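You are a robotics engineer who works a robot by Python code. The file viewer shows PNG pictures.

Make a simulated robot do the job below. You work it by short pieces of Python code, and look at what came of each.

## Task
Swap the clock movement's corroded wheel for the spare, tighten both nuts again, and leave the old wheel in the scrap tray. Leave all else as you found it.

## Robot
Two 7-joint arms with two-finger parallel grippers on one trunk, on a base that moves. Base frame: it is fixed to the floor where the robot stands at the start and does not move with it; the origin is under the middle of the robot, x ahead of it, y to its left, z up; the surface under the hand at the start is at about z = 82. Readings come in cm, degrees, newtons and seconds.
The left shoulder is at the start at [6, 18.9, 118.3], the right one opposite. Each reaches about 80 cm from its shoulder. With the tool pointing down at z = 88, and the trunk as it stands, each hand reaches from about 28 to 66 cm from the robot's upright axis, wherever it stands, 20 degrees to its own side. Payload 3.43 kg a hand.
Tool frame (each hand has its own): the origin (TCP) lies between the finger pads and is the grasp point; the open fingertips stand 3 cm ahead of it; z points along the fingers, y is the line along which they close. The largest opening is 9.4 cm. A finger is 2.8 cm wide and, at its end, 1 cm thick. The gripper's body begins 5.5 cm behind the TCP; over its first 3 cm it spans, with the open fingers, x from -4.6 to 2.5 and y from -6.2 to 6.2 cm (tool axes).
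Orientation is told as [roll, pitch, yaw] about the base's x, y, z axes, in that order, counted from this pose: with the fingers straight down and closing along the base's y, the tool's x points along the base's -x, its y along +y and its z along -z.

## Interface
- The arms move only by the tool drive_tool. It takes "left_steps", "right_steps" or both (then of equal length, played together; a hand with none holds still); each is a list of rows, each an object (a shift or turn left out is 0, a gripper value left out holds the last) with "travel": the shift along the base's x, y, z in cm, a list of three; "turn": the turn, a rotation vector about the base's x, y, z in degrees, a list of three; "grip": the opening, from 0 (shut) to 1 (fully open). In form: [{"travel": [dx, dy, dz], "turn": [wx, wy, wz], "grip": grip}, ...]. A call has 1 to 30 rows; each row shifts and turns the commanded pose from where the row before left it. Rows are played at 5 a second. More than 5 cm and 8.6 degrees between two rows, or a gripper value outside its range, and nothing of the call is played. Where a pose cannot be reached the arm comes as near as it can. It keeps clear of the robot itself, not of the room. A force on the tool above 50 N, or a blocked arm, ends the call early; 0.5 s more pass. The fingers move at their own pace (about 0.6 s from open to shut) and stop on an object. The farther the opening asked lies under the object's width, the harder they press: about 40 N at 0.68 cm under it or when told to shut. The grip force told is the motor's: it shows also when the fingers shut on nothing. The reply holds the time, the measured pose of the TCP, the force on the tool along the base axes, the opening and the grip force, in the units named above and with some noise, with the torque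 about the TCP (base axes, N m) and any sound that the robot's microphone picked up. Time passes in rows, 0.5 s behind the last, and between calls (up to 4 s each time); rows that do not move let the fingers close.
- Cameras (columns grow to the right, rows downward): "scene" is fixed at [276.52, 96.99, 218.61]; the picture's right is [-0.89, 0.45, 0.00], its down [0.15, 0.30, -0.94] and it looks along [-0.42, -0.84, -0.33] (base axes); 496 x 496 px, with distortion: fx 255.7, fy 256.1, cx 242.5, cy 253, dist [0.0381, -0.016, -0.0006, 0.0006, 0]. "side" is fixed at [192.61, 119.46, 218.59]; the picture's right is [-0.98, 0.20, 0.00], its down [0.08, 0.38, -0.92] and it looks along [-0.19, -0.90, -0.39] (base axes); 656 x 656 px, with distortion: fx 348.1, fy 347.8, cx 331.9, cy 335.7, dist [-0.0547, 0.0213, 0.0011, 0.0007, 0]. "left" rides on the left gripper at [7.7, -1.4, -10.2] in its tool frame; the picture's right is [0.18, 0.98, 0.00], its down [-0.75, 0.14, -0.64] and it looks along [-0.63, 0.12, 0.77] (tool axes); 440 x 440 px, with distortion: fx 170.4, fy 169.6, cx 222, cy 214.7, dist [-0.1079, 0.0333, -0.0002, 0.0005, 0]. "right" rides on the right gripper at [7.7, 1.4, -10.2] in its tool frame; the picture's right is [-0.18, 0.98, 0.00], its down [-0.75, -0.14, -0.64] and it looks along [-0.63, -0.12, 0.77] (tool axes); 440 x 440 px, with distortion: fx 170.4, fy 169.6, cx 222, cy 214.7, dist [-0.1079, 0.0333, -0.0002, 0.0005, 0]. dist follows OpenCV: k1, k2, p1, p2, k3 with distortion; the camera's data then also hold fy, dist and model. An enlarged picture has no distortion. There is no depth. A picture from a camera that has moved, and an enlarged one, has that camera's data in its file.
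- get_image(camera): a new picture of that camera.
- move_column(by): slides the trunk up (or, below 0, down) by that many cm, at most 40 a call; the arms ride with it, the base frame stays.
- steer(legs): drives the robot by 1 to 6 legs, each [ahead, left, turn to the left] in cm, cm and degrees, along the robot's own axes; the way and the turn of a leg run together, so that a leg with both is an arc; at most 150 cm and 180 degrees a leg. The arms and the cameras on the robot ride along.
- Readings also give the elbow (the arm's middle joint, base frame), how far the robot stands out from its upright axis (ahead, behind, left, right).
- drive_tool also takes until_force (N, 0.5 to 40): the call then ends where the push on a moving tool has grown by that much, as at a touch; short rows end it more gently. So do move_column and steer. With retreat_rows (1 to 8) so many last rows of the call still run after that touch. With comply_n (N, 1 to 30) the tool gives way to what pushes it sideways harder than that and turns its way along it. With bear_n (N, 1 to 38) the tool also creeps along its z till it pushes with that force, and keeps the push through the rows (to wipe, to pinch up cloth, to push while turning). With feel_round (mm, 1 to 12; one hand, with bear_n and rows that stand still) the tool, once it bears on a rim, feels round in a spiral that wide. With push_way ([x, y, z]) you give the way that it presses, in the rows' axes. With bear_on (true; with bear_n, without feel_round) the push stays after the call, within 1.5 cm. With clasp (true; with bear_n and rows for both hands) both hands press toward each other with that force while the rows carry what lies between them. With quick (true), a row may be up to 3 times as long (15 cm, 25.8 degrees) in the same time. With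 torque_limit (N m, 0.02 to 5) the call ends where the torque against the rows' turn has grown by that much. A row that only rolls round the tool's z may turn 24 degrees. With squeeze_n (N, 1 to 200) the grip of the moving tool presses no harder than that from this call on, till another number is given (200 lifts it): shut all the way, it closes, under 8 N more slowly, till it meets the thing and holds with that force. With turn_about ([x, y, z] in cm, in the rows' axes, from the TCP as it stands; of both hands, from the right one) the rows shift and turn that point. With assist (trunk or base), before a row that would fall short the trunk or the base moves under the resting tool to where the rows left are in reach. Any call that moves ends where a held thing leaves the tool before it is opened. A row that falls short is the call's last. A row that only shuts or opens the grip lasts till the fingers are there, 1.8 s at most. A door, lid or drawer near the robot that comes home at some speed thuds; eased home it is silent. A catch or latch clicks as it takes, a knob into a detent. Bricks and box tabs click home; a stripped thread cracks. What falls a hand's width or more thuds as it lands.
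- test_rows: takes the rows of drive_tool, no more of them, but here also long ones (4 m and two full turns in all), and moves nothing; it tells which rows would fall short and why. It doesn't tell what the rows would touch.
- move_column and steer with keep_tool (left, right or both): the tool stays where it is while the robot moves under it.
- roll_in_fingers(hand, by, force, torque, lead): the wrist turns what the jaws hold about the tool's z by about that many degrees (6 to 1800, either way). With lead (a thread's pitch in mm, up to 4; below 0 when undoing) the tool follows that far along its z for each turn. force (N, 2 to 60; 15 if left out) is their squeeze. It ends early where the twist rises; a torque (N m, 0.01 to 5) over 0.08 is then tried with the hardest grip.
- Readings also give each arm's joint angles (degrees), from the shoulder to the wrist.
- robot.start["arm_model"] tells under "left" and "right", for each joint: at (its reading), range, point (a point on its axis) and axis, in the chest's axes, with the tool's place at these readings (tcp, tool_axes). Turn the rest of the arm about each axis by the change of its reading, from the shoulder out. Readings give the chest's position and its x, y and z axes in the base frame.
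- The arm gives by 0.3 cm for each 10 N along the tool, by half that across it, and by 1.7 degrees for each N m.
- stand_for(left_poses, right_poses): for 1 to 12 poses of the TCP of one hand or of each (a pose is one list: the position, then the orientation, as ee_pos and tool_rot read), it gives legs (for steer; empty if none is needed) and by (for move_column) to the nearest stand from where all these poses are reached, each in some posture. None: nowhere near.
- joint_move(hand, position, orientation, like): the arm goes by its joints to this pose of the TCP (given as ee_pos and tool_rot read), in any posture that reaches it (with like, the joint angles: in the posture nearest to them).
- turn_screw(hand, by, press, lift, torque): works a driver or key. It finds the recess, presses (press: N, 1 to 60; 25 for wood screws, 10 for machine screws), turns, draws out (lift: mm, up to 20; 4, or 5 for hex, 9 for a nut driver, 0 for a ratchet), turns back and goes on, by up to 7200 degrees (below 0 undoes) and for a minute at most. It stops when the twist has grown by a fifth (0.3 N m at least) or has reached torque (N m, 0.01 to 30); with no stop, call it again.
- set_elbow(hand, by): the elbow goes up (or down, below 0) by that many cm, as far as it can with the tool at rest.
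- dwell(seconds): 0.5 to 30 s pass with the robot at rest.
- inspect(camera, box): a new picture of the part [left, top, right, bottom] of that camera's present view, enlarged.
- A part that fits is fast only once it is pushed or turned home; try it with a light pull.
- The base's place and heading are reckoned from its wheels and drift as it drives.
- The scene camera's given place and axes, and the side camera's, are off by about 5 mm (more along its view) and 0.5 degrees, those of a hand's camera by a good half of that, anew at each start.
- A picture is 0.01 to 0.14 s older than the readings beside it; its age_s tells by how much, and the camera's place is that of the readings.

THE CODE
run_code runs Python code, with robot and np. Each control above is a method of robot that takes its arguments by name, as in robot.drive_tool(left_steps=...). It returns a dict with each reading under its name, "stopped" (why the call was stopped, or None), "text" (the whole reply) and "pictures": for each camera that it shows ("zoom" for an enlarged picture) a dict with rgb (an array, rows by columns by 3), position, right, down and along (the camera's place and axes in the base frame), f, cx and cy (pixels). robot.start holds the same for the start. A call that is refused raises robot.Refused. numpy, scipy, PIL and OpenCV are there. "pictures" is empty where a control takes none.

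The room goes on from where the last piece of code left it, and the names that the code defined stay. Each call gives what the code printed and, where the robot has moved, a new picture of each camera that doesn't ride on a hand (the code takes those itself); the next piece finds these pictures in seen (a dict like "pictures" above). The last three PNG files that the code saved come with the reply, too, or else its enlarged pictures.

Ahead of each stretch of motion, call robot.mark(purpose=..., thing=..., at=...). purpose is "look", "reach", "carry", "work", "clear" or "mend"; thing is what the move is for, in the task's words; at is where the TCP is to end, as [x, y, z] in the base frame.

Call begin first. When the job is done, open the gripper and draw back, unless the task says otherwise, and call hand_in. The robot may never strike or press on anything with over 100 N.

Request:
begin()

```text
The code runs in /workdir/runs/start0.
clock: 0.0
left_ee_pos: [51.59, 3.34, 106.03]
left_tool_rot: [0.0, 0.0, 0.0]
left_ft_force: [0.2, 0.1, 0.5]
left_moment: [-0.01, 0.04, -0.01]
left_gripper_width: 9.38
left_gripper_force: 0.1
left_joint angles: [-18.8, 40.4, 3.5, 81.3, 0.0, 54.8, 18.7]
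left_elbow: [28.46, 11.4, 139.32]
right_ee_pos: [30.07, -28.39, 111.29]
right_tool_rot: [0.1, 0.1, 0.0]
right_ft_force: [-0.3, 0.7, 0.0]
right_moment: [0.01, 0.02, 0.02]
right_gripper_width: 9.4
right_gripper_force: 0.1
right_joint angles: [21.6, -4.6, 14.2, 127.6, 0.0, 42.8, -21.6]
right_elbow: [10.63, -20.54, 149.17]
trunk travel left (down, up): [-75.5, 23.5]
robot x, y, heading: [-0.03, -0.01, 0.0]
stands out: [56.5, 23.0, 27.1, 34.6]
chest position: [0.22, -0.14, 118.25]
chest axes: [[1.0, 0.0, -0.0014], [0.0, 1.0, 0.0007], [0.0014, -0.0007, 1.0]]
at 0 s; pictures: scene, side
```

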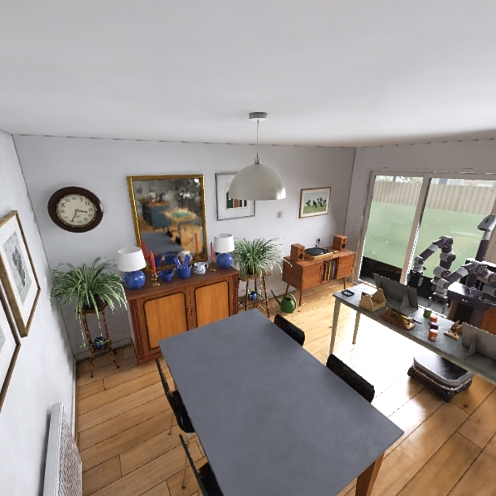

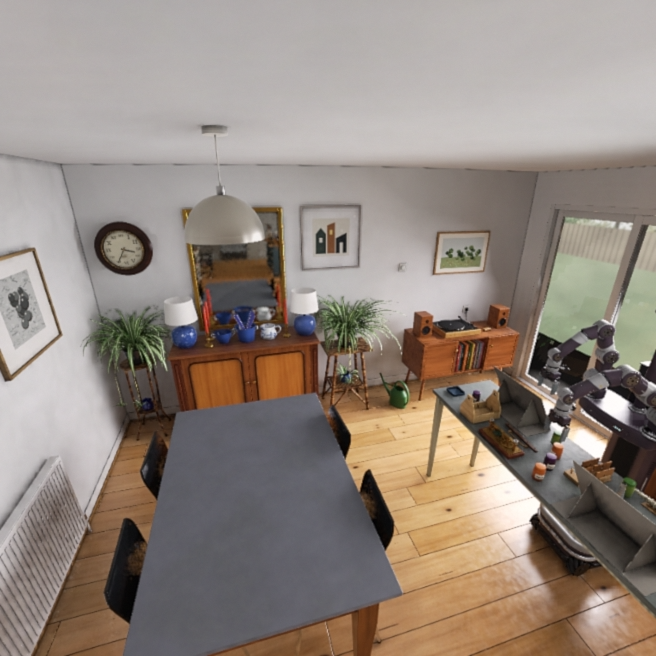

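```python
from PIL import Image
import cv2, json
def save(p,name,scale=1):
    im=Image.fromarray(np.asarray(p['rgb']).astype(np.uint8))
    if scale!=1: im=im.resize((int(im.width*scale),int(im.height*scale)),Image.LANCZOS)
    im.save(name)
print(robot.start.keys())
print(robot.start['arm_model'])
r=robot.inspect(camera='side',box=[430,350,656,576]); print(r['text']); save(r['pictures']['zoom'],'a.png')
r=robot.get_image(camera='left'); print(r['text']); L0=r['pictures']['left']; save(L0,'b.png',2)
print({k:v for k,v in L0.items() if k!='rgb'})
r=robot.get_image(camera='right'); R0=r['pictures']['right']; save(R0,'c.png',2)
```

```text
dict_keys(['stopped', 'text', 'clock', 'left_ee_pos', 'left_tool_rot', 'left_ft_force', 'left_moment', 'left_gripper_width', 'left_gripper_force', 'left_joint angles', 'left_elbow', 'right_ee_pos', 'right_tool_rot', 'right_ft_force', 'right_moment', 'right_gripper_width', 'right_gripper_force', 'right_joint angles', 'right_elbow', 'trunk travel left (down, up)', 'robot x, y, heading', 'stands out', 'chest position', 'chest axes', 'pictures', 'arm_model'])
{'left': {'at': [-18.76, 40.44, 3.48, 81.28, 0.03, 54.75, 18.73], 'range': [[-129.0, 129.0], [-18.0, 155.0], [-26.0, 95.0], [2.0, 147.0], [-164.0, 164.0], [-115.0, 55.0], [-172.0, 172.0]], 'point': [[5.85, 18.95, -9.96], [5.84, 18.96, 0.04], [15.57, 15.66, 12.14], [28.35, 11.32, 21.19], [36.94, 8.4, 19.05], [51.19, 3.56, 8.47], [51.2, 3.55, 1.47]], 'axis': [[-0.0014, 0.0007, 1.0], [0.3216, 0.9469, -0.0002], [0.3216, 0.9469, -0.0002], [0.3216, 0.9469, -0.0002], [-0.7745, 0.2632, 0.5751], [0.3213, 0.947, -0.0006], [-0.0021, 0.0014, 1.0]], 'slides': [False, False, False, False, False, False, False], 'tcp': [51.23, 3.53, -12.03], 'tool_axes': [[-1.0, 0.0002, -0.0021], [0.0002, 1.0, -0.0014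], [0.0021, -0.0014, -1.0]]}, 'right': {'at': [21.63, -4.6, 14.22, 127.56, 0.01, 42.79, -21.63], 'range': [[-129.0, 129.0], [-18.0, 155.0], [-26.0, 95.0], [2.0, 147.0], [-164.0, 164.0], [-115.0, 55.0], [-172.0, 172.0]], 'point': [[5.85, -18.81, -9.94], [5.84, -18.81, 0.06], [4.63, -18.33, 15.88], [10.26, -20.55, 30.97], [18.1, -23.66, 26.99], [29.73, -28.28, 13.51], [29.75, -28.28, 6.51]], 'axis': [[0.0014, -0.0007, -1.0], [0.3686, 0.9296, -0.0001], [0.3686, 0.9296, -0.0001], [0.3686, 0.9296, -0.0001], [0.6328, -0.251, -0.7326], [0.3687, 0.9296, 0.0], [0.0018, -0.0007, -1.0]], 'slides': [False, False, False, False, False, False, False], 'tcp': [29.77, -28.29, -6.99], 'tool_axes': [[-1.0, 0.0, -0.0018], [0.0, 1.0, -0.0007], [0.0018, -0.0007, -1.0]]}}
2.78 times; it has an f, cx and cy of its own
taken
{'position': array([ 43.78,   1.89, 116.27]), 'right': array([-1.836e-01,  9.830e-01,  4.000e-04]), 'down': array([0.7541, 0.1406, 0.6416]), 'along': array([ 0.6306,  0.1181, -0.767 ]), 'f': 170.4, 'cx': 222.0, 'cy': 214.7, 'fy': 169.6, 'dist': array([-0.1079,  0.0333, -0.0002,  0.0005,  0.    ]), 'model': 'radial', 'age_s': 0.043}
at 0 s; pictures: a.png, b.png, c.png
```

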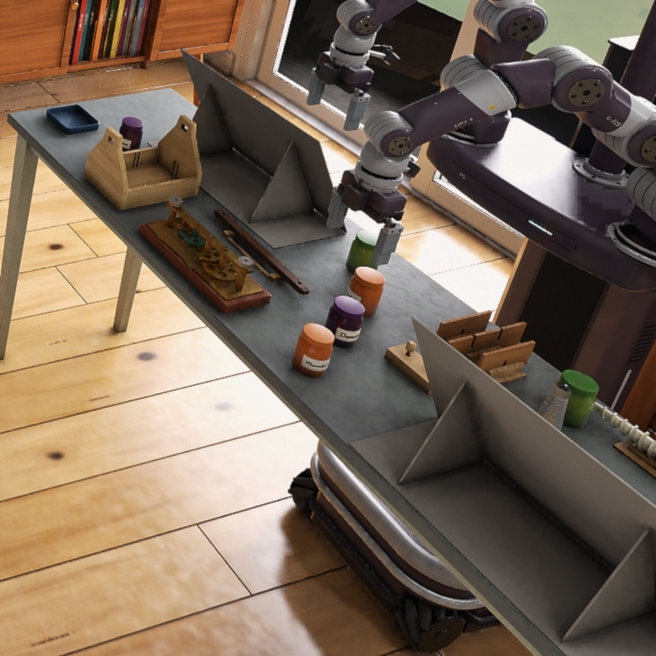

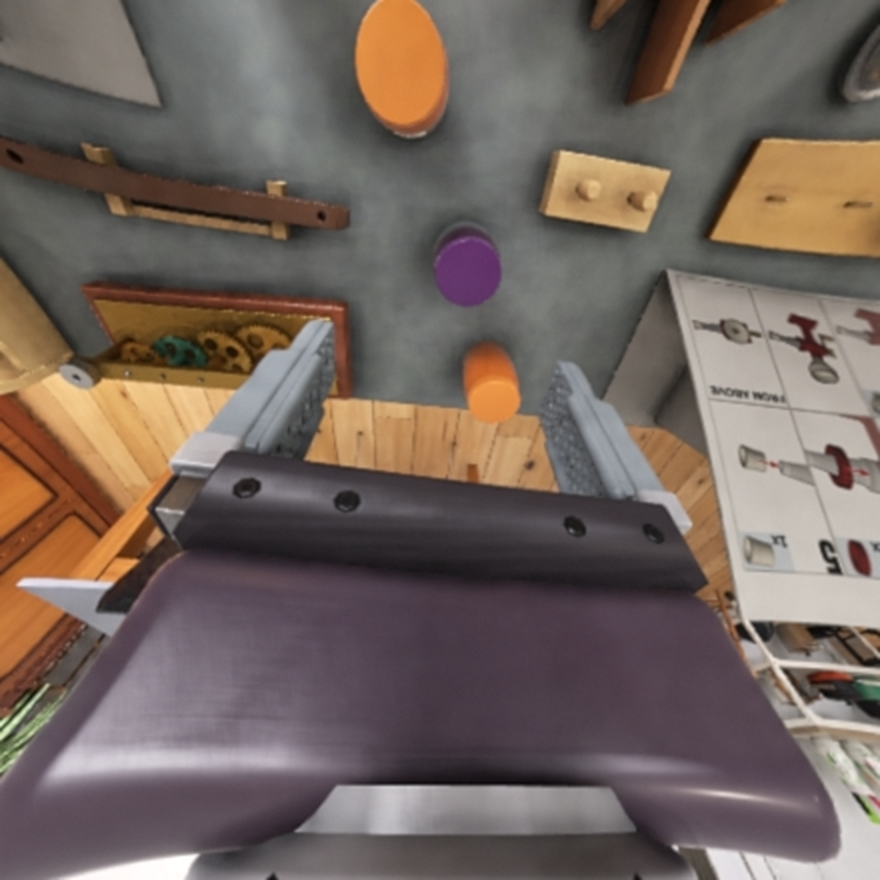

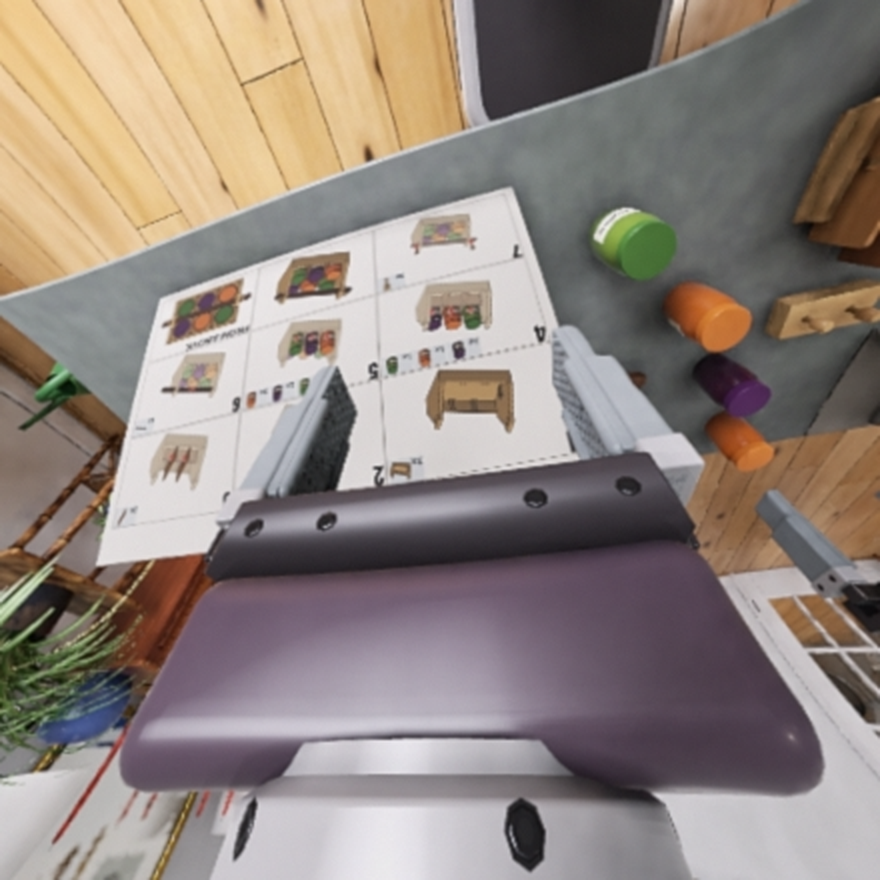

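```python
r=robot.inspect(camera='side',box=[465,405,545,485]); Z1=r['pictures']['zoom']; save(Z1,'a.png',1.5)
print({k:v for k,v in Z1.items() if k!='rgb'})
r=robot.inspect(camera='left',box=[20,110,190,230]); save(r['pictures']['zoom'],'b.png',2)
r=robot.inspect(camera='scene',box=[325,260,496,400]); save(r['pictures']['zoom'],'c.png',2)
```

```text
{'position': array([192.61, 119.46, 218.59]), 'right': array([-0.9792,  0.203 ,  0.    ]), 'down': array([ 0.0791,  0.3817, -0.9209]), 'along': array([-0.187 , -0.9017, -0.3898]), 'f': 2727.4, 'cx': -1051.7, 'cy': -544.2, 'age_s': 0.09}
at 0 s; pictures: a.png, b.png, c.png
```

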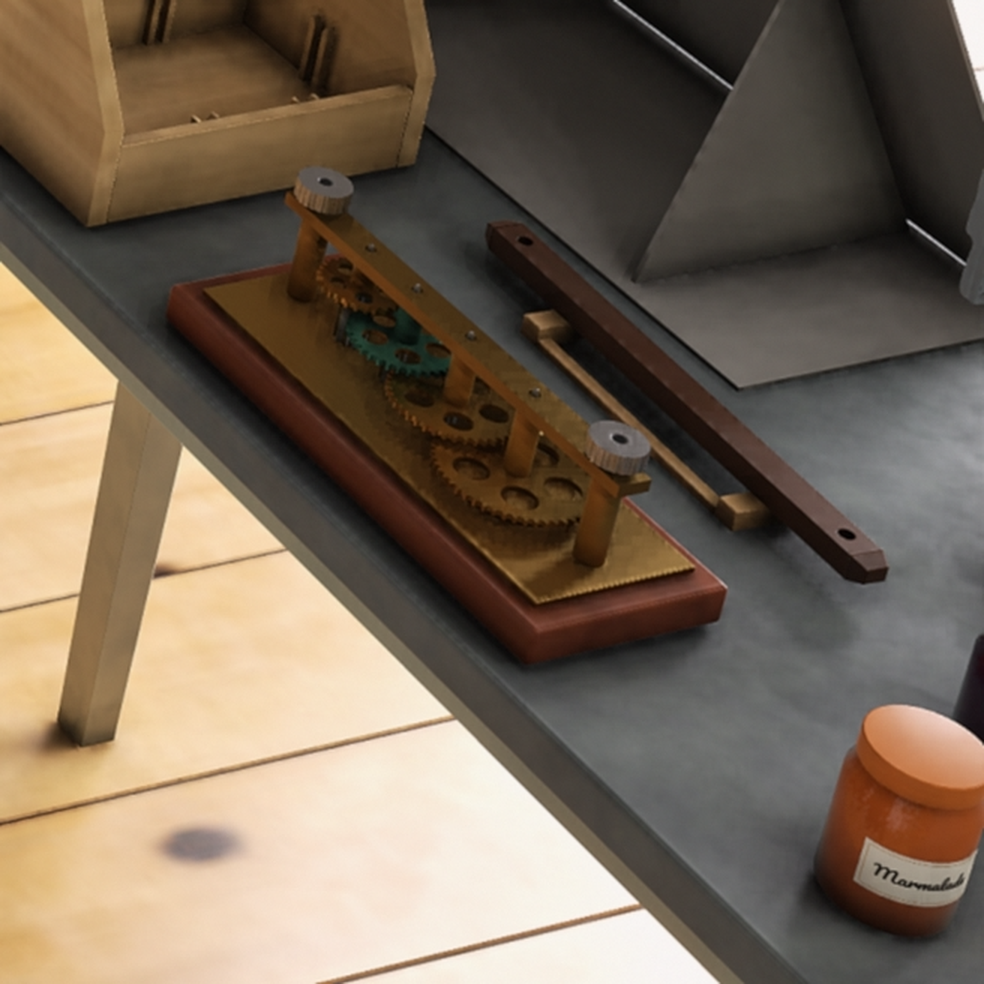

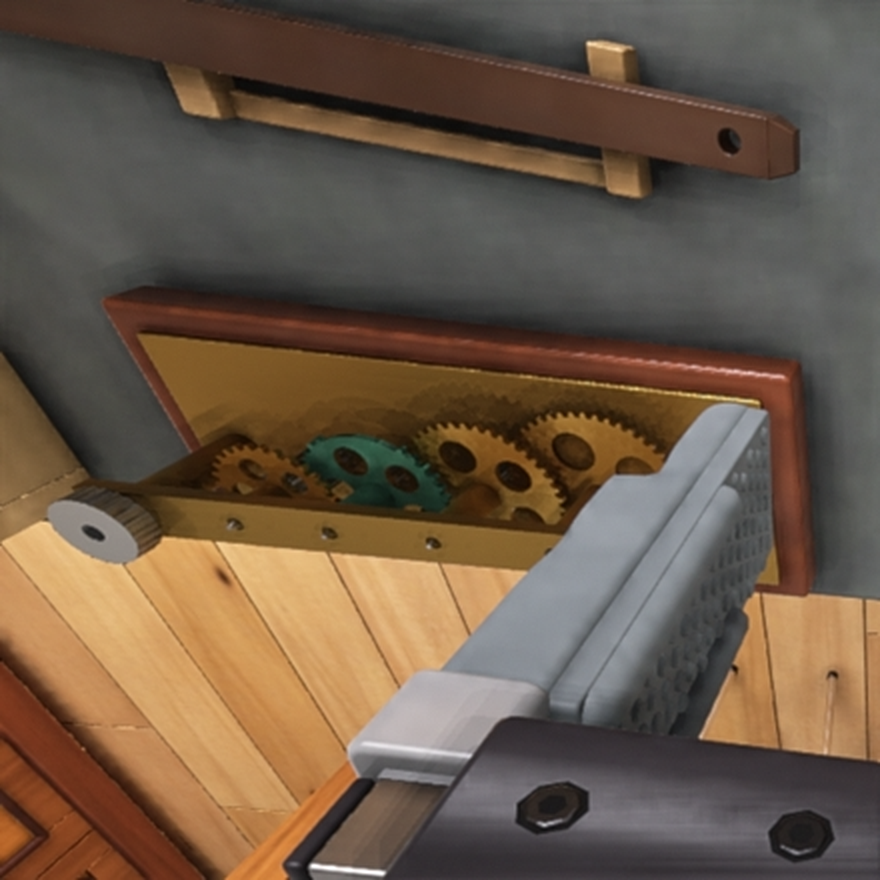

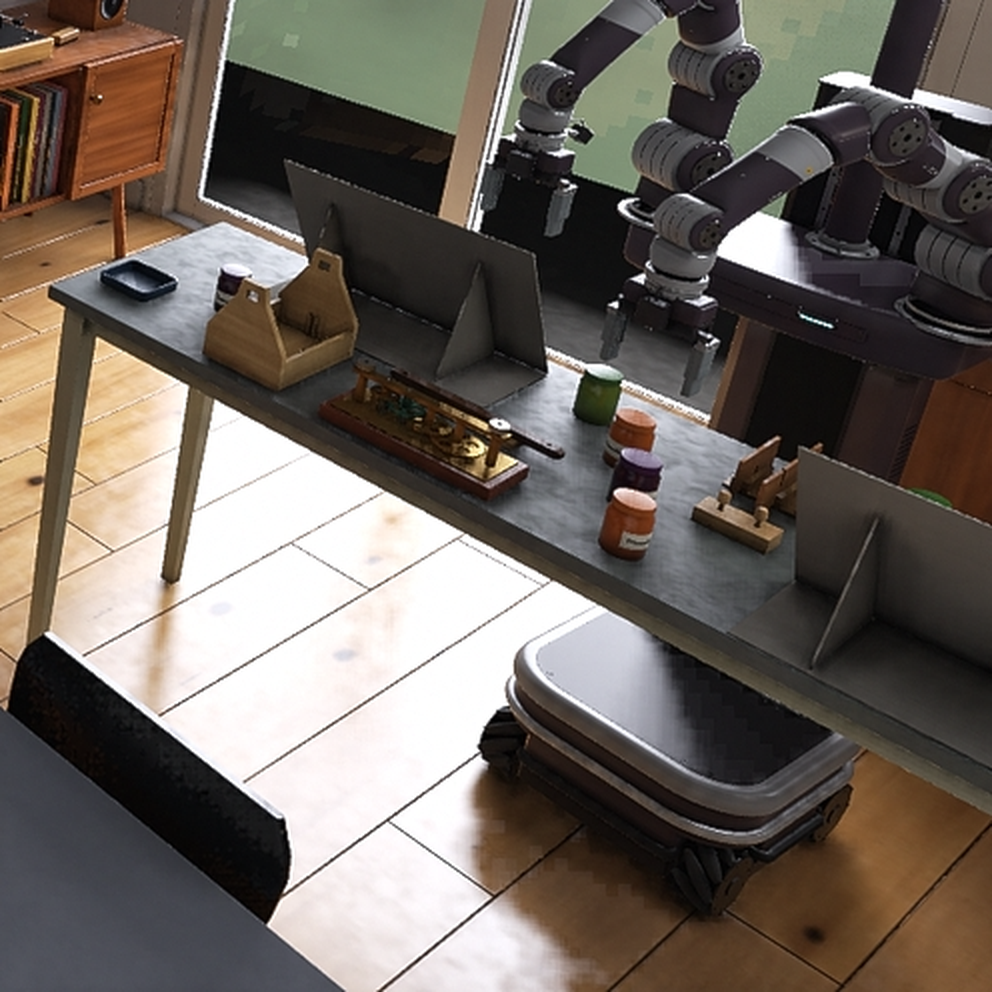

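```python
r=robot.inspect(camera='side',box=[556,436,656,536]); save(r['pictures']['zoom'],'a.png',1.5)
r=robot.inspect(camera='side',box=[430,365,520,455]); save(r['pictures']['zoom'],'b.png',1.5)
r=robot.inspect(camera='side',box=[516,500,656,640]); save(r['pictures']['zoom'],'c.png',1.5)
```

```text
at 0 s; pictures: a.png, b.png, c.png
```

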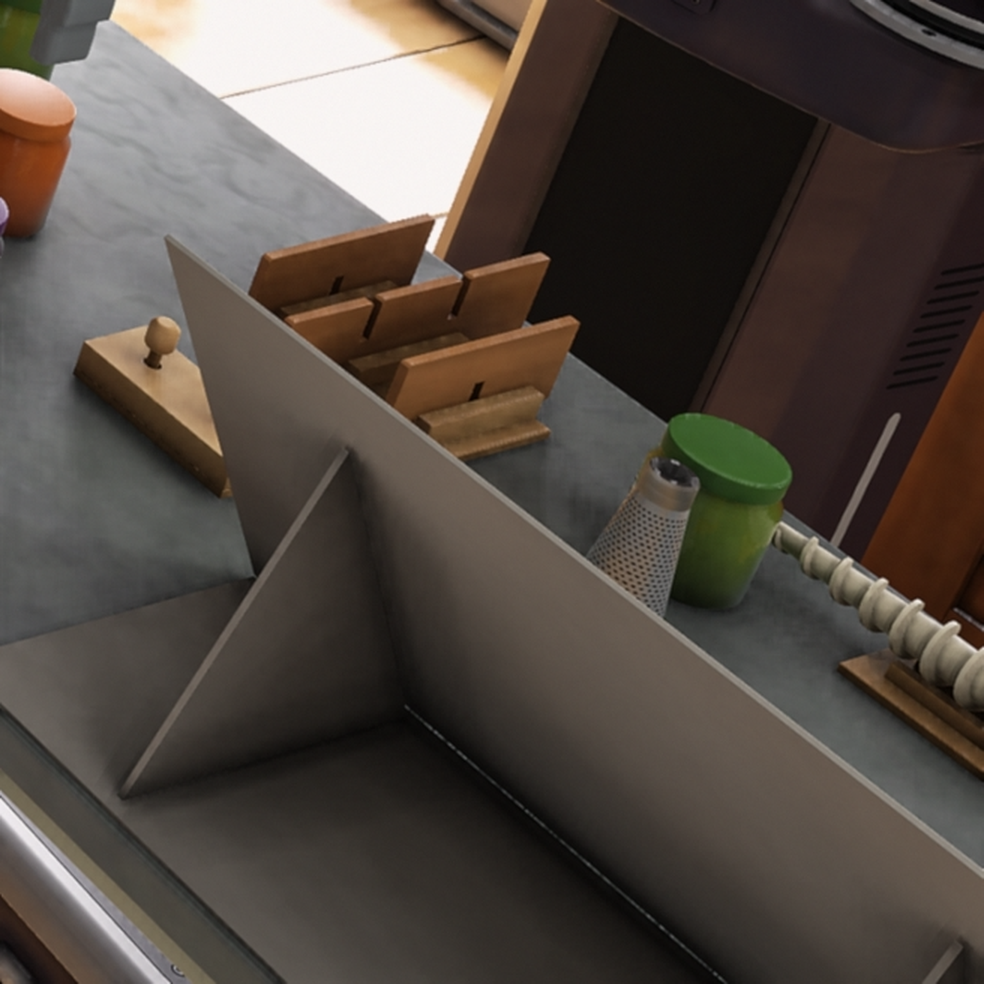

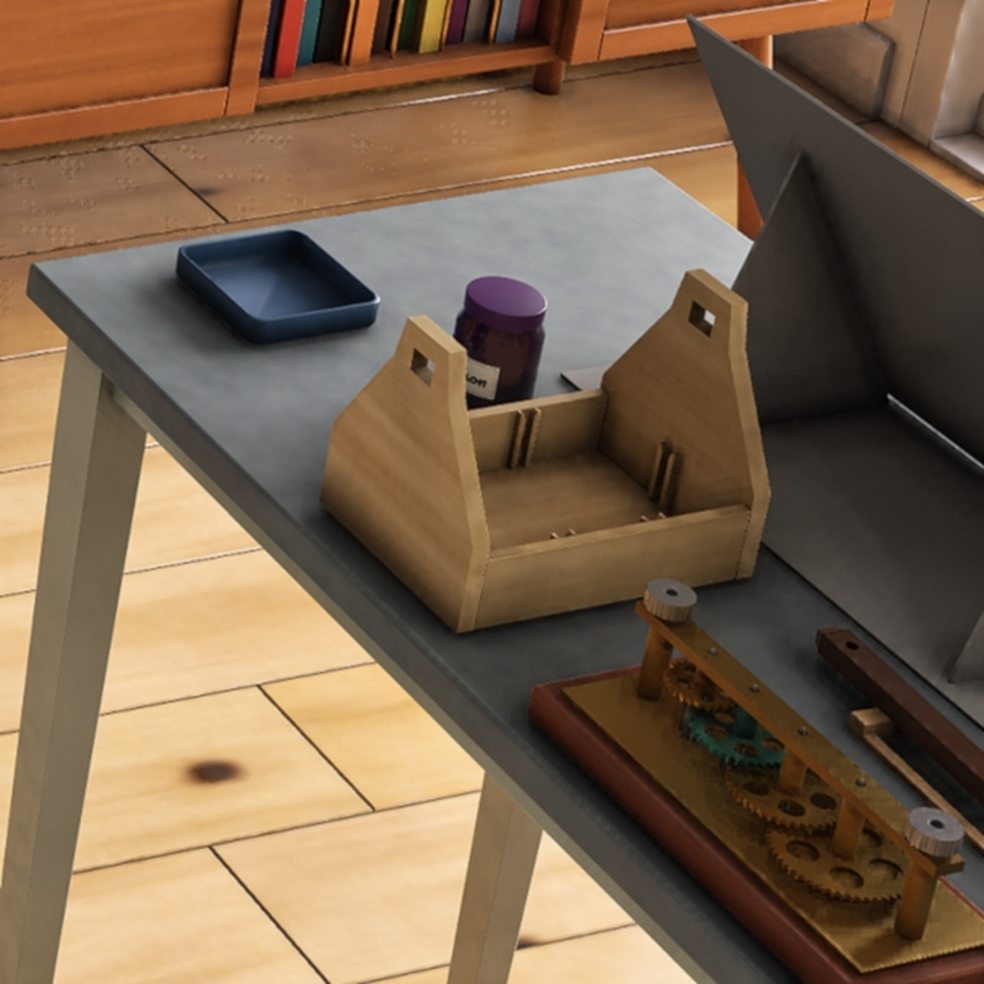

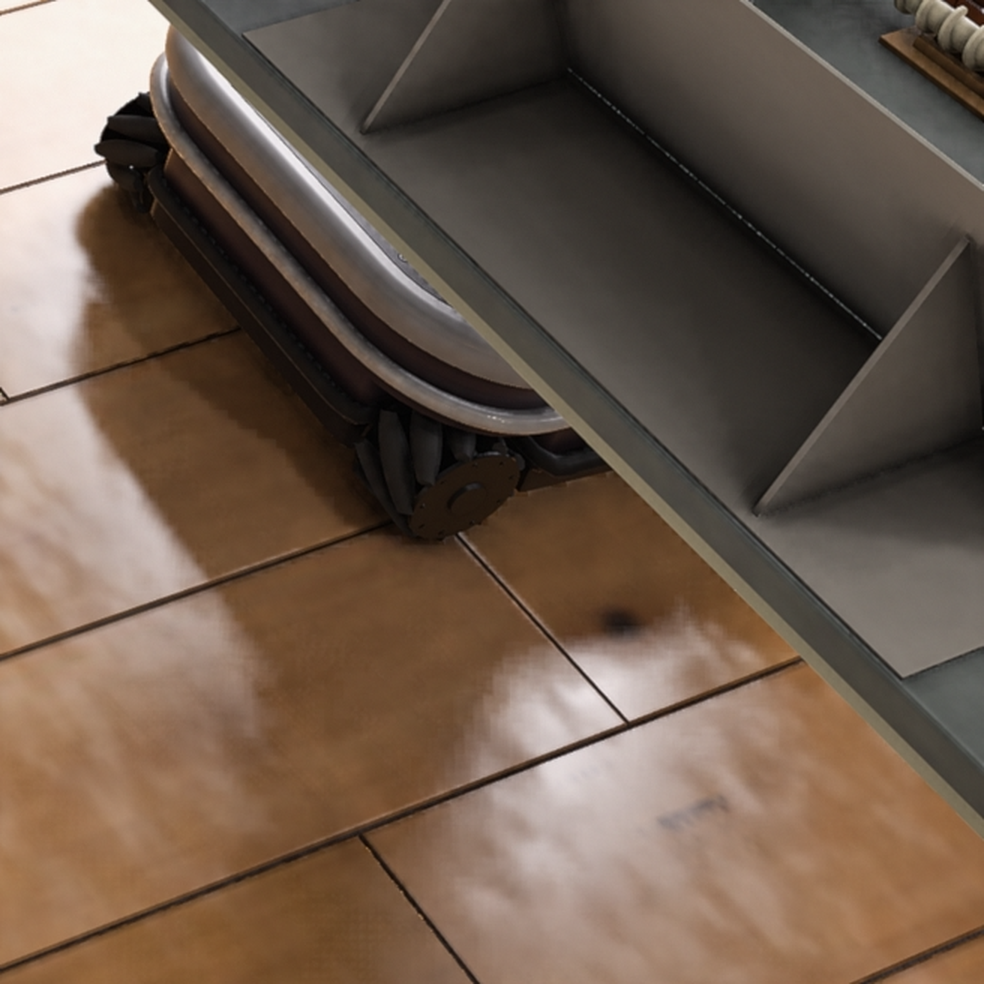

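```python
r=robot.inspect(camera='left',box=[260,0,440,180]); save(r['pictures']['zoom'],'a.png',2)
r=robot.inspect(camera='right',box=[260,0,440,240]); save(r['pictures']['zoom'],'b.png',2)
r=robot.inspect(camera='left',box=[320,120,440,340]); save(r['pictures']['zoom'],'c.png',2)
```

```text
at 0 s; pictures: a.png, b.png, c.png
```

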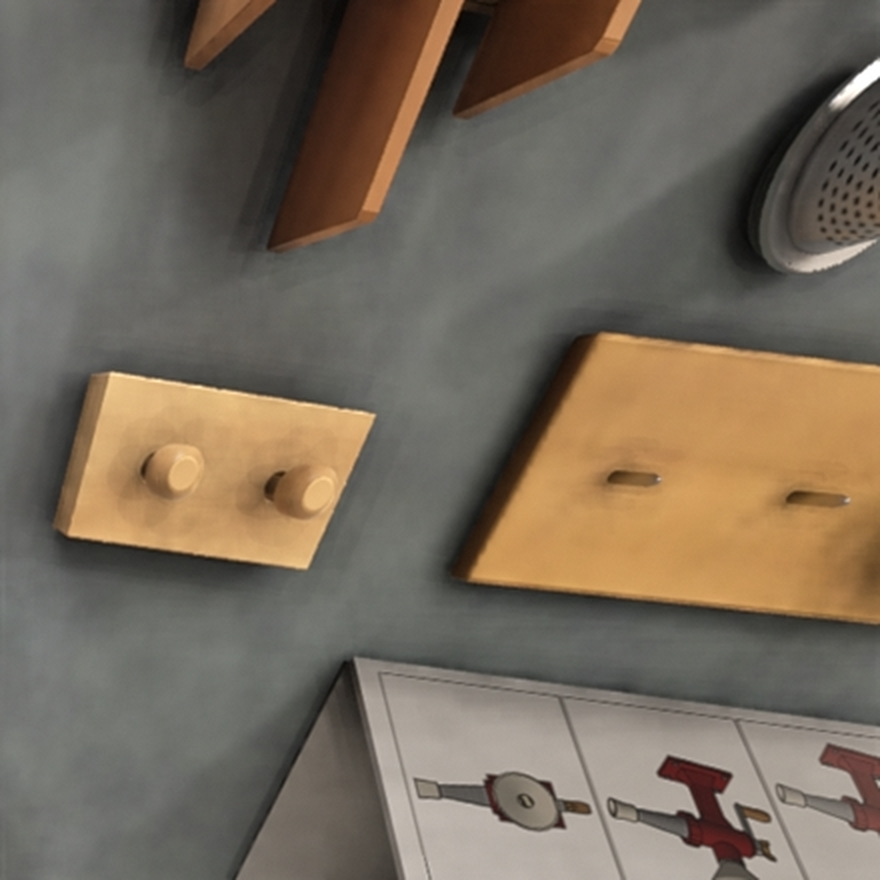

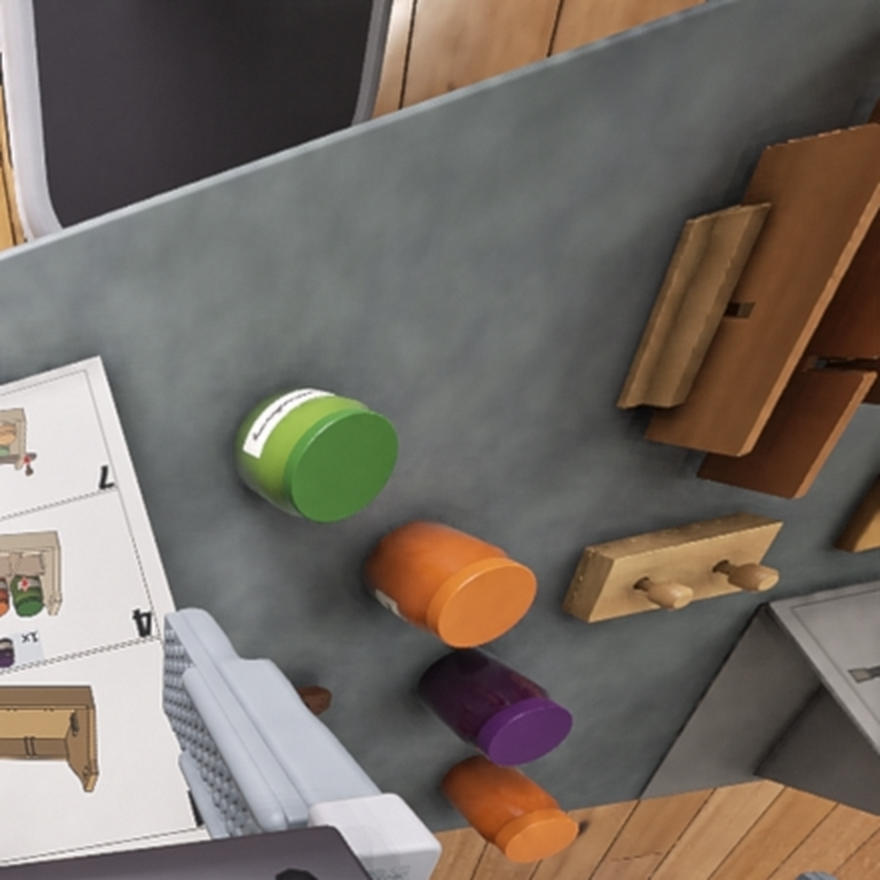

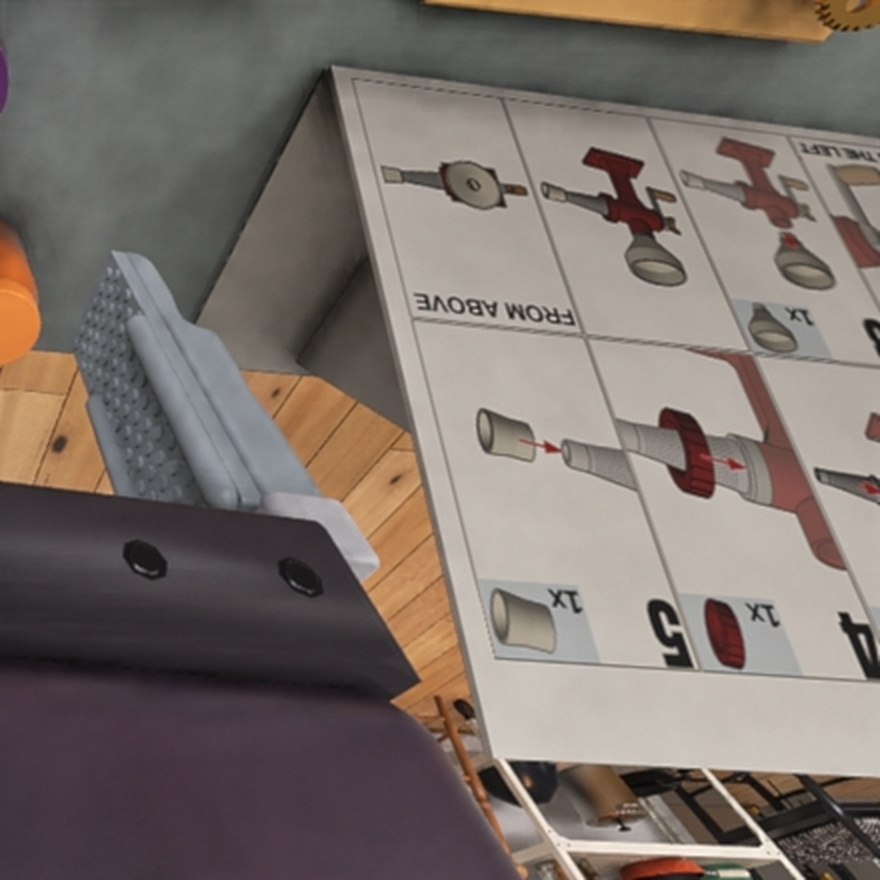

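```python
r=robot.inspect(camera='left',box=[340,0,440,220]); ZB=r['pictures']['zoom']; save(ZB,'a.png',2); print(r['text'],{k:v for k,v in ZB.items() if k!='rgb'})
try:
    r=robot.inspect(camera='left',box=[410,70,440,140]); save(r['pictures']['zoom'],'b.png',2); print(r['text'],{k:v for k,v in r['pictures']['zoom'].items() if k!='rgb'})
except Exception as e: print(e)
def ray(p,u,v):
    f=p['f']; fy=p.get('fy',f)
    if 'dist' in p and p['dist'] is not None:
        K=np.array([[f,0,p['cx']],[0,fy,p['cy']],[0,0,1.]])
        x,y=cv2.undistortPointsIter(np.array([[[u,v]]],float),K,np.array(p['dist'],float),None,None,(cv2.TERM_CRITERIA_COUNT|cv2.TERM_CRITERIA_EPS,100,1e-9))[0,0]
    else: x,y=(u-p['cx'])/f,(v-p['cy'])/fy
    d=x*np.array(p['right'])+y*np.array(p['down'])+np.array(p['along'])
    return np.array(p['position'],float),d/np.linalg.norm(d)
def onz(p,u,v,z):
    o,d=ray(p,u,v); return o+d*(z-o[2])/d[2]
def proj(p,X):
    d=np.array(X,float)-p['position']; x=d@p['right']/(d@p['along']); y=d@p['down']/(d@p['along'])
    if 'dist' in p and p['dist'] is not None:
        k1,k2,p1,p2,k3=p['dist']; r2=x*x+y*y; s=1+k1*r2+k2*r2*r2+k3*r2**3
        x,y=x*s+2*p1*x*y+p2*(r2+2*x*x),y*s+p1*(r2+2*y*y)+2*p2*x*y
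    return np.array([p['cx']+p['f']*x,p['cy']+p.get('fy',p['f'])*y])
def tri(*obs):
    A=np.zeros((3,3));b=np.zeros(3);R=[]
    for p,u,v in obs:
        o,d=ray(p,u,v);M=np.eye(3)-np.outer(d,d);A+=M;b+=M@o;R.append((o,M))
    X=np.linalg.solve(A,b); return X,[float(np.linalg.norm(M@(X-o))) for o,M in R]
np.set_printoptions(precision=2,suppress=True)
r=robot.inspect(camera='left',box=[20,110,190,230]); ZL=r['pictures']['zoom']
print('nut far',tri((Z1,324/1.5,183/1.5),(ZL,93/2,532/2)))
for a,b in [((371,247),(235,525)),((419,288),(329,534)),((471,335),(432,544))]:
    print('pivot',tri((Z1,a[0]/1.5,a[1]/1.5),(ZL,b[0]/2,b[1]/2)))
print('base corner',tri((Z1,727/1.5,588/1.5),(ZL,798/2,368/2)))
print('handle hole',tri((Z1,847/1.5,534/1.5),(ZL,730/2,140/2)))
print(onz(Z1,620/1.5,438/1.5,91))
for u,v in [(711,238),(762,140),(879,142),(879,255),(770,199),(848,205),(668,271)]: print(onz(L0,u/2,v/2,83))
```

```text
1.86 times; it has an f, cx and cy of its own {'position': array([ 43.78,   1.89, 116.27]), 'right': array([-1.836e-01,  9.830e-01,  4.000e-04]), 'down': array([0.7541, 0.1406, 0.6416]), 'along': array([ 0.6306,  0.1181, -0.767 ]), 'f': 316.5, 'cx': -59.6, 'cy': 429.1, 'age_s': 0.043}
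5.83 times; it has an f, cx and cy of its own {'position': array([ 43.78,   1.89, 116.27]), 'right': array([-1.836e-01,  9.830e-01,  4.000e-04]), 'down': array([0.7541, 0.1406, 0.6416]), 'along': array([ 0.6306,  0.1181, -0.767 ]), 'f': 994.1, 'cx': -1058.9, 'cy': 914.0, 'age_s': 0.043}
nut far (array([ 63.98, -28.05,  91.67]), [0.05221816722848926, 0.05221816722847366])
pivot (array([ 63.72, -24.29,  90.45]), [4.1914444884366914e-05, 4.191444490432196e-05])
pivot (array([ 63.46, -20.96,  90.49]), [0.01880925567230883, 0.018809255672242668])
pivot (array([ 63.25, -17.34,  90.44]), [0.020100291921213622, 0.02010029192119194])
base corner (array([56.8 , -5.49, 83.86]), [0.27311649650497966, 0.27311649650498726])
handle hole (array([49.11, -7.42, 84.28]), [0.007985302748528413, 0.007985302748518108])
[61.87 -8.79 91.  ]
[44.18 26.75 83.  ]
[37.49 25.97 83.  ]
[36.56 34.56 83.  ]
[42.57 43.22 83.  ]
[40.53 29.77 83.  ]
[39.86 36.58 83.  ]
[47.69 24.43 83.  ]
at 0 s; pictures: a.png, b.png
```

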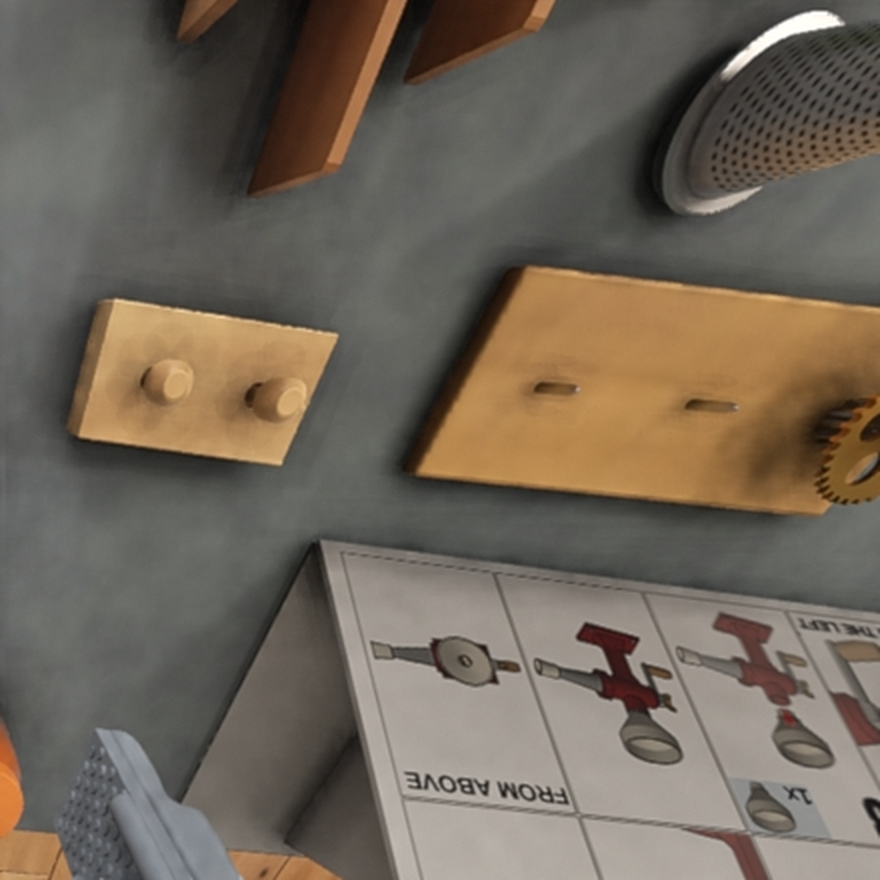

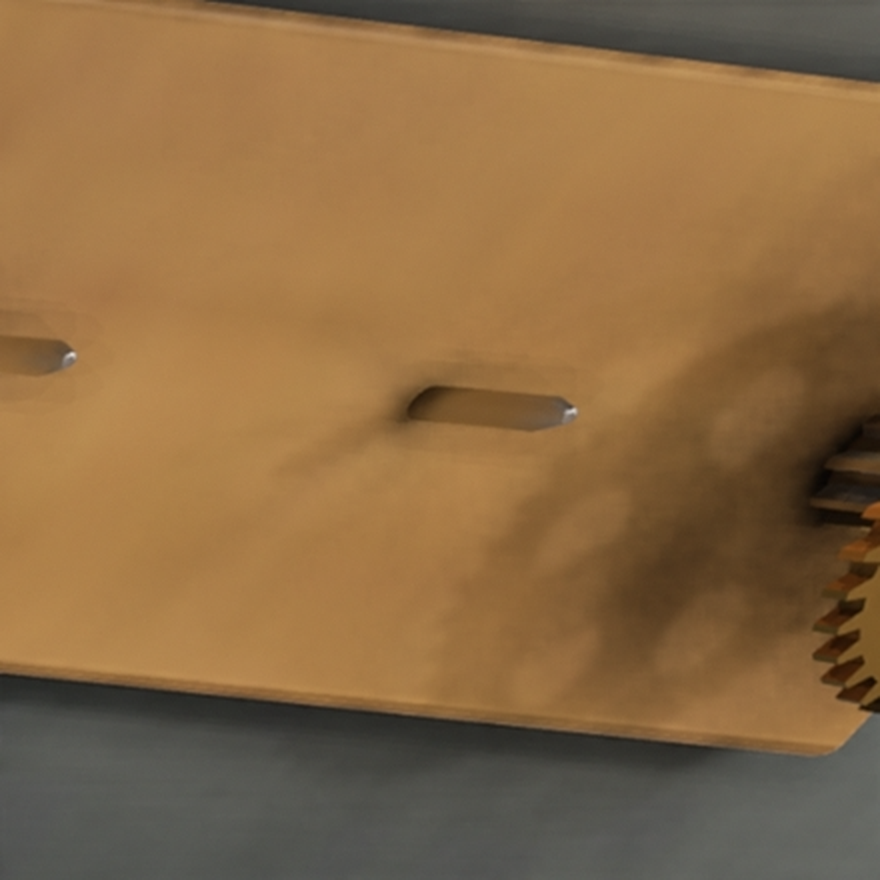

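```python
def ortho(p,z,x0,x1,y0,y1,s):
    # up = +x, left = +y
    xs=x1-(np.arange(int((x1-x0)*s))+.5)/s; ys=y1-(np.arange(int((y1-y0)*s))+.5)/s
    Y,X=np.meshgrid(ys,xs); P=np.stack([X,Y,np.full_like(X,z)],-1)-p['position']
    w=P@p['along']; x=P@p['right']/w; y=P@p['down']/w; bad=w<=0
    if 'dist' in p and p['dist'] is not None:
        k1,k2,p1,p2,k3=p['dist']; r2=x*x+y*y; sc=1+k1*r2+k2*r2*r2+k3*r2**3
        x,y=x*sc+2*p1*x*y+p2*(r2+2*x*x),y*sc+p1*(r2+2*y*y)+2*p2*x*y
    u=p['cx']+p['f']*x; v=p['cy']+p.get('fy',p['f'])*y; u[bad]=-10
    im=cv2.remap(np.asarray(p['rgb']).astype(np.uint8),u.astype(np.float32),v.astype(np.float32),cv2.INTER_CUBIC)
    return im
def grid(im,x0,x1,y0,y1,s,st=10):
    im=im.copy()
    for x in np.arange(np.ceil(x0/st)*st,x1,st):
        r=int(round((x1-x)*s)); cv2.line(im,(0,r),(im.shape[1],r),(255,255,0),1); cv2.putText(im,'%g'%x,(2,r-2),0,.45,(255,0,0),1)
    for y in np.arange(np.ceil(y0/st)*st,y1,st):
        c=int(round((y1-y)*s)); cv2.line(im,(c,0),(c,im.shape[0]),(255,255,0),1); cv2.putText(im,'%g'%y,(c+2,12),0,.45,(255,0,0),1)
    return im
r=robot.inspect(camera='side',box=[430,350,656,576]); ZS=r['pictures']['zoom']
B=(0,80,-110,70,8)
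Image.fromarray(grid(ortho(ZS,82,*B),*B)).save('a.png')
Image.fromarray(grid(ortho(L0,82,*B),*B)).save('b.png')
Image.fromarray(grid(ortho(R0,82,*B),*B)).save('c.png')
r=robot.inspect(camera='scene',box=[325,260,496,400]); ZC=r['pictures']['zoom']; s=992/ZC['rgb'].shape[1]; print(s)
print('card top far',tri((ZS,182,48),(ZC,285/s,160/s)))
print('left card top',tri((ZS,411,317),(ZC,798/s,447/s)))
print('right card top near',tri((ZS,325,146),(ZC,537/s,252/s)))
print('caddy top',tri((ZS,111,128),(ZC,251/s,279/s)), tri((ZS,186,117),(ZC,326/s,251/s)))
print('tray',tri((ZS,72,117),(ZC,139/s,277/s)))
print('table corner',tri((ZS,8,114),(ZC,50/s,288/s)),tri((ZS,171,89),(ZC,224/s,222/s)))
```

```text
2.0
card top far (array([ 38.5 , -66.36, 106.18]), [0.557267409677035, 0.5572674096770408])
left card top (array([ 62.55,  24.63, 108.2 ]), [0.6333085417327928, 0.633308541732795])
right card top near (array([ 36.21, -22.57, 106.51]), [1.2554001597641833, 1.25540015976418])
caddy top (array([ 67.66, -48.47,  97.79]), [0.4426857695482115, 0.44268576954820216]) (array([ 47.43, -49.7 ,  97.56]), [0.5643552859141495, 0.5643552859141697])
tray (array([ 58.38, -77.4 ,  81.97]), [0.5217335577120042, 0.5217335577120038])
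table corner (array([ 72.29, -85.48,  79.43]), [0.254593143334441, 0.2545931433344246]) (array([ 19.93, -89.81,  79.12]), [0.7907219841588293, 0.7907219841588037])
at 0 s; pictures: a.png, b.png, c.png
```

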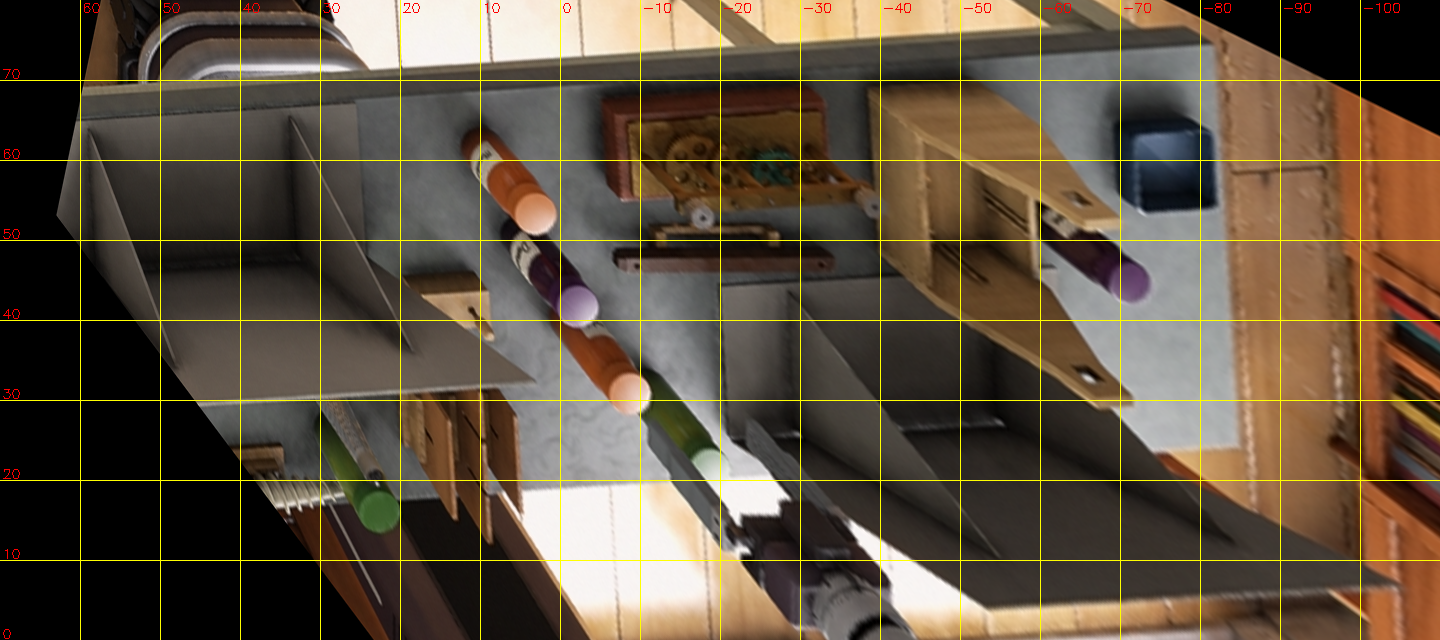

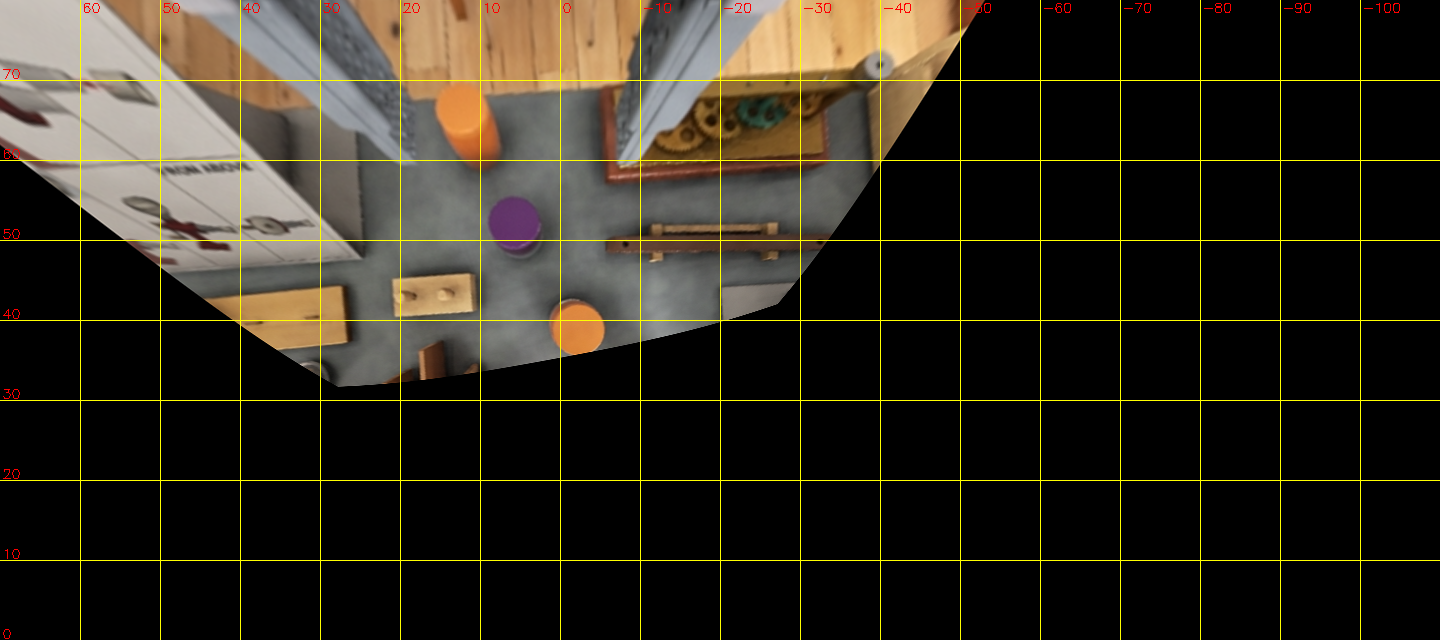

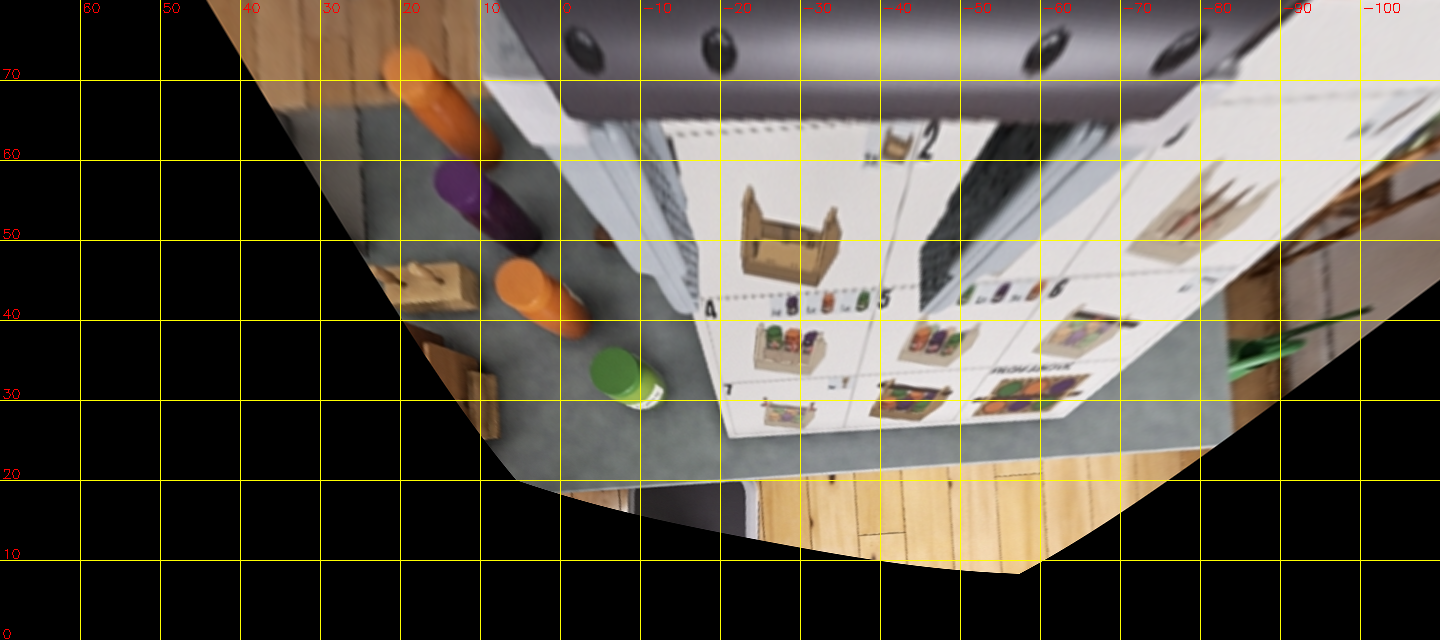

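```python
r=robot.inspect(camera='side',box=[536,340,656,520]); ZS2=r['pictures']['zoom']; save(ZS2,'a.png',1.5); print(ZS2['rgb'].shape)
r=robot.inspect(camera='scene',box=[396,220,496,400]); ZC2=r['pictures']['zoom']; save(ZC2,'b.png',2); print(ZC2['rgb'].shape)
r=robot.inspect(camera='side',box=[478,418,528,468]); ZS3=r['pictures']['zoom']; save(ZS3,'c.png',1.5)
print(robot.stand_for(left_poses=[[62.7,-8.5,93,0,0,0],[64,-28,93,0,0,0],[39.5,43,89,0,0,0]],right_poses=[[64,-28,93,0,0,0],[59,-75,88,0,0,0]]))
print(robot.stand_for(left_poses=[[62.7,-8.5,93,0,0,0],[64,-28,93,0,0,0]],right_poses=[[64,-28,93,0,0,0]]))
```

```text
(656, 656, 3)
(496, 496, 3)
{'stopped': None, 'text': 'legs: [[22.5, -22.5, 0.0]]\nby: 10.0', 'legs': [[22.5, -22.5, 0.0]], 'by': 10.0, 'pictures': {}}
{'stopped': None, 'text': 'legs: [[22.5, -22.5, 0.0]]\nby: 10.0', 'legs': [[22.5, -22.5, 0.0]], 'by': 10.0, 'pictures': {}}
at 0 s; pictures: scene, side, a.png, b.png, c.png
```

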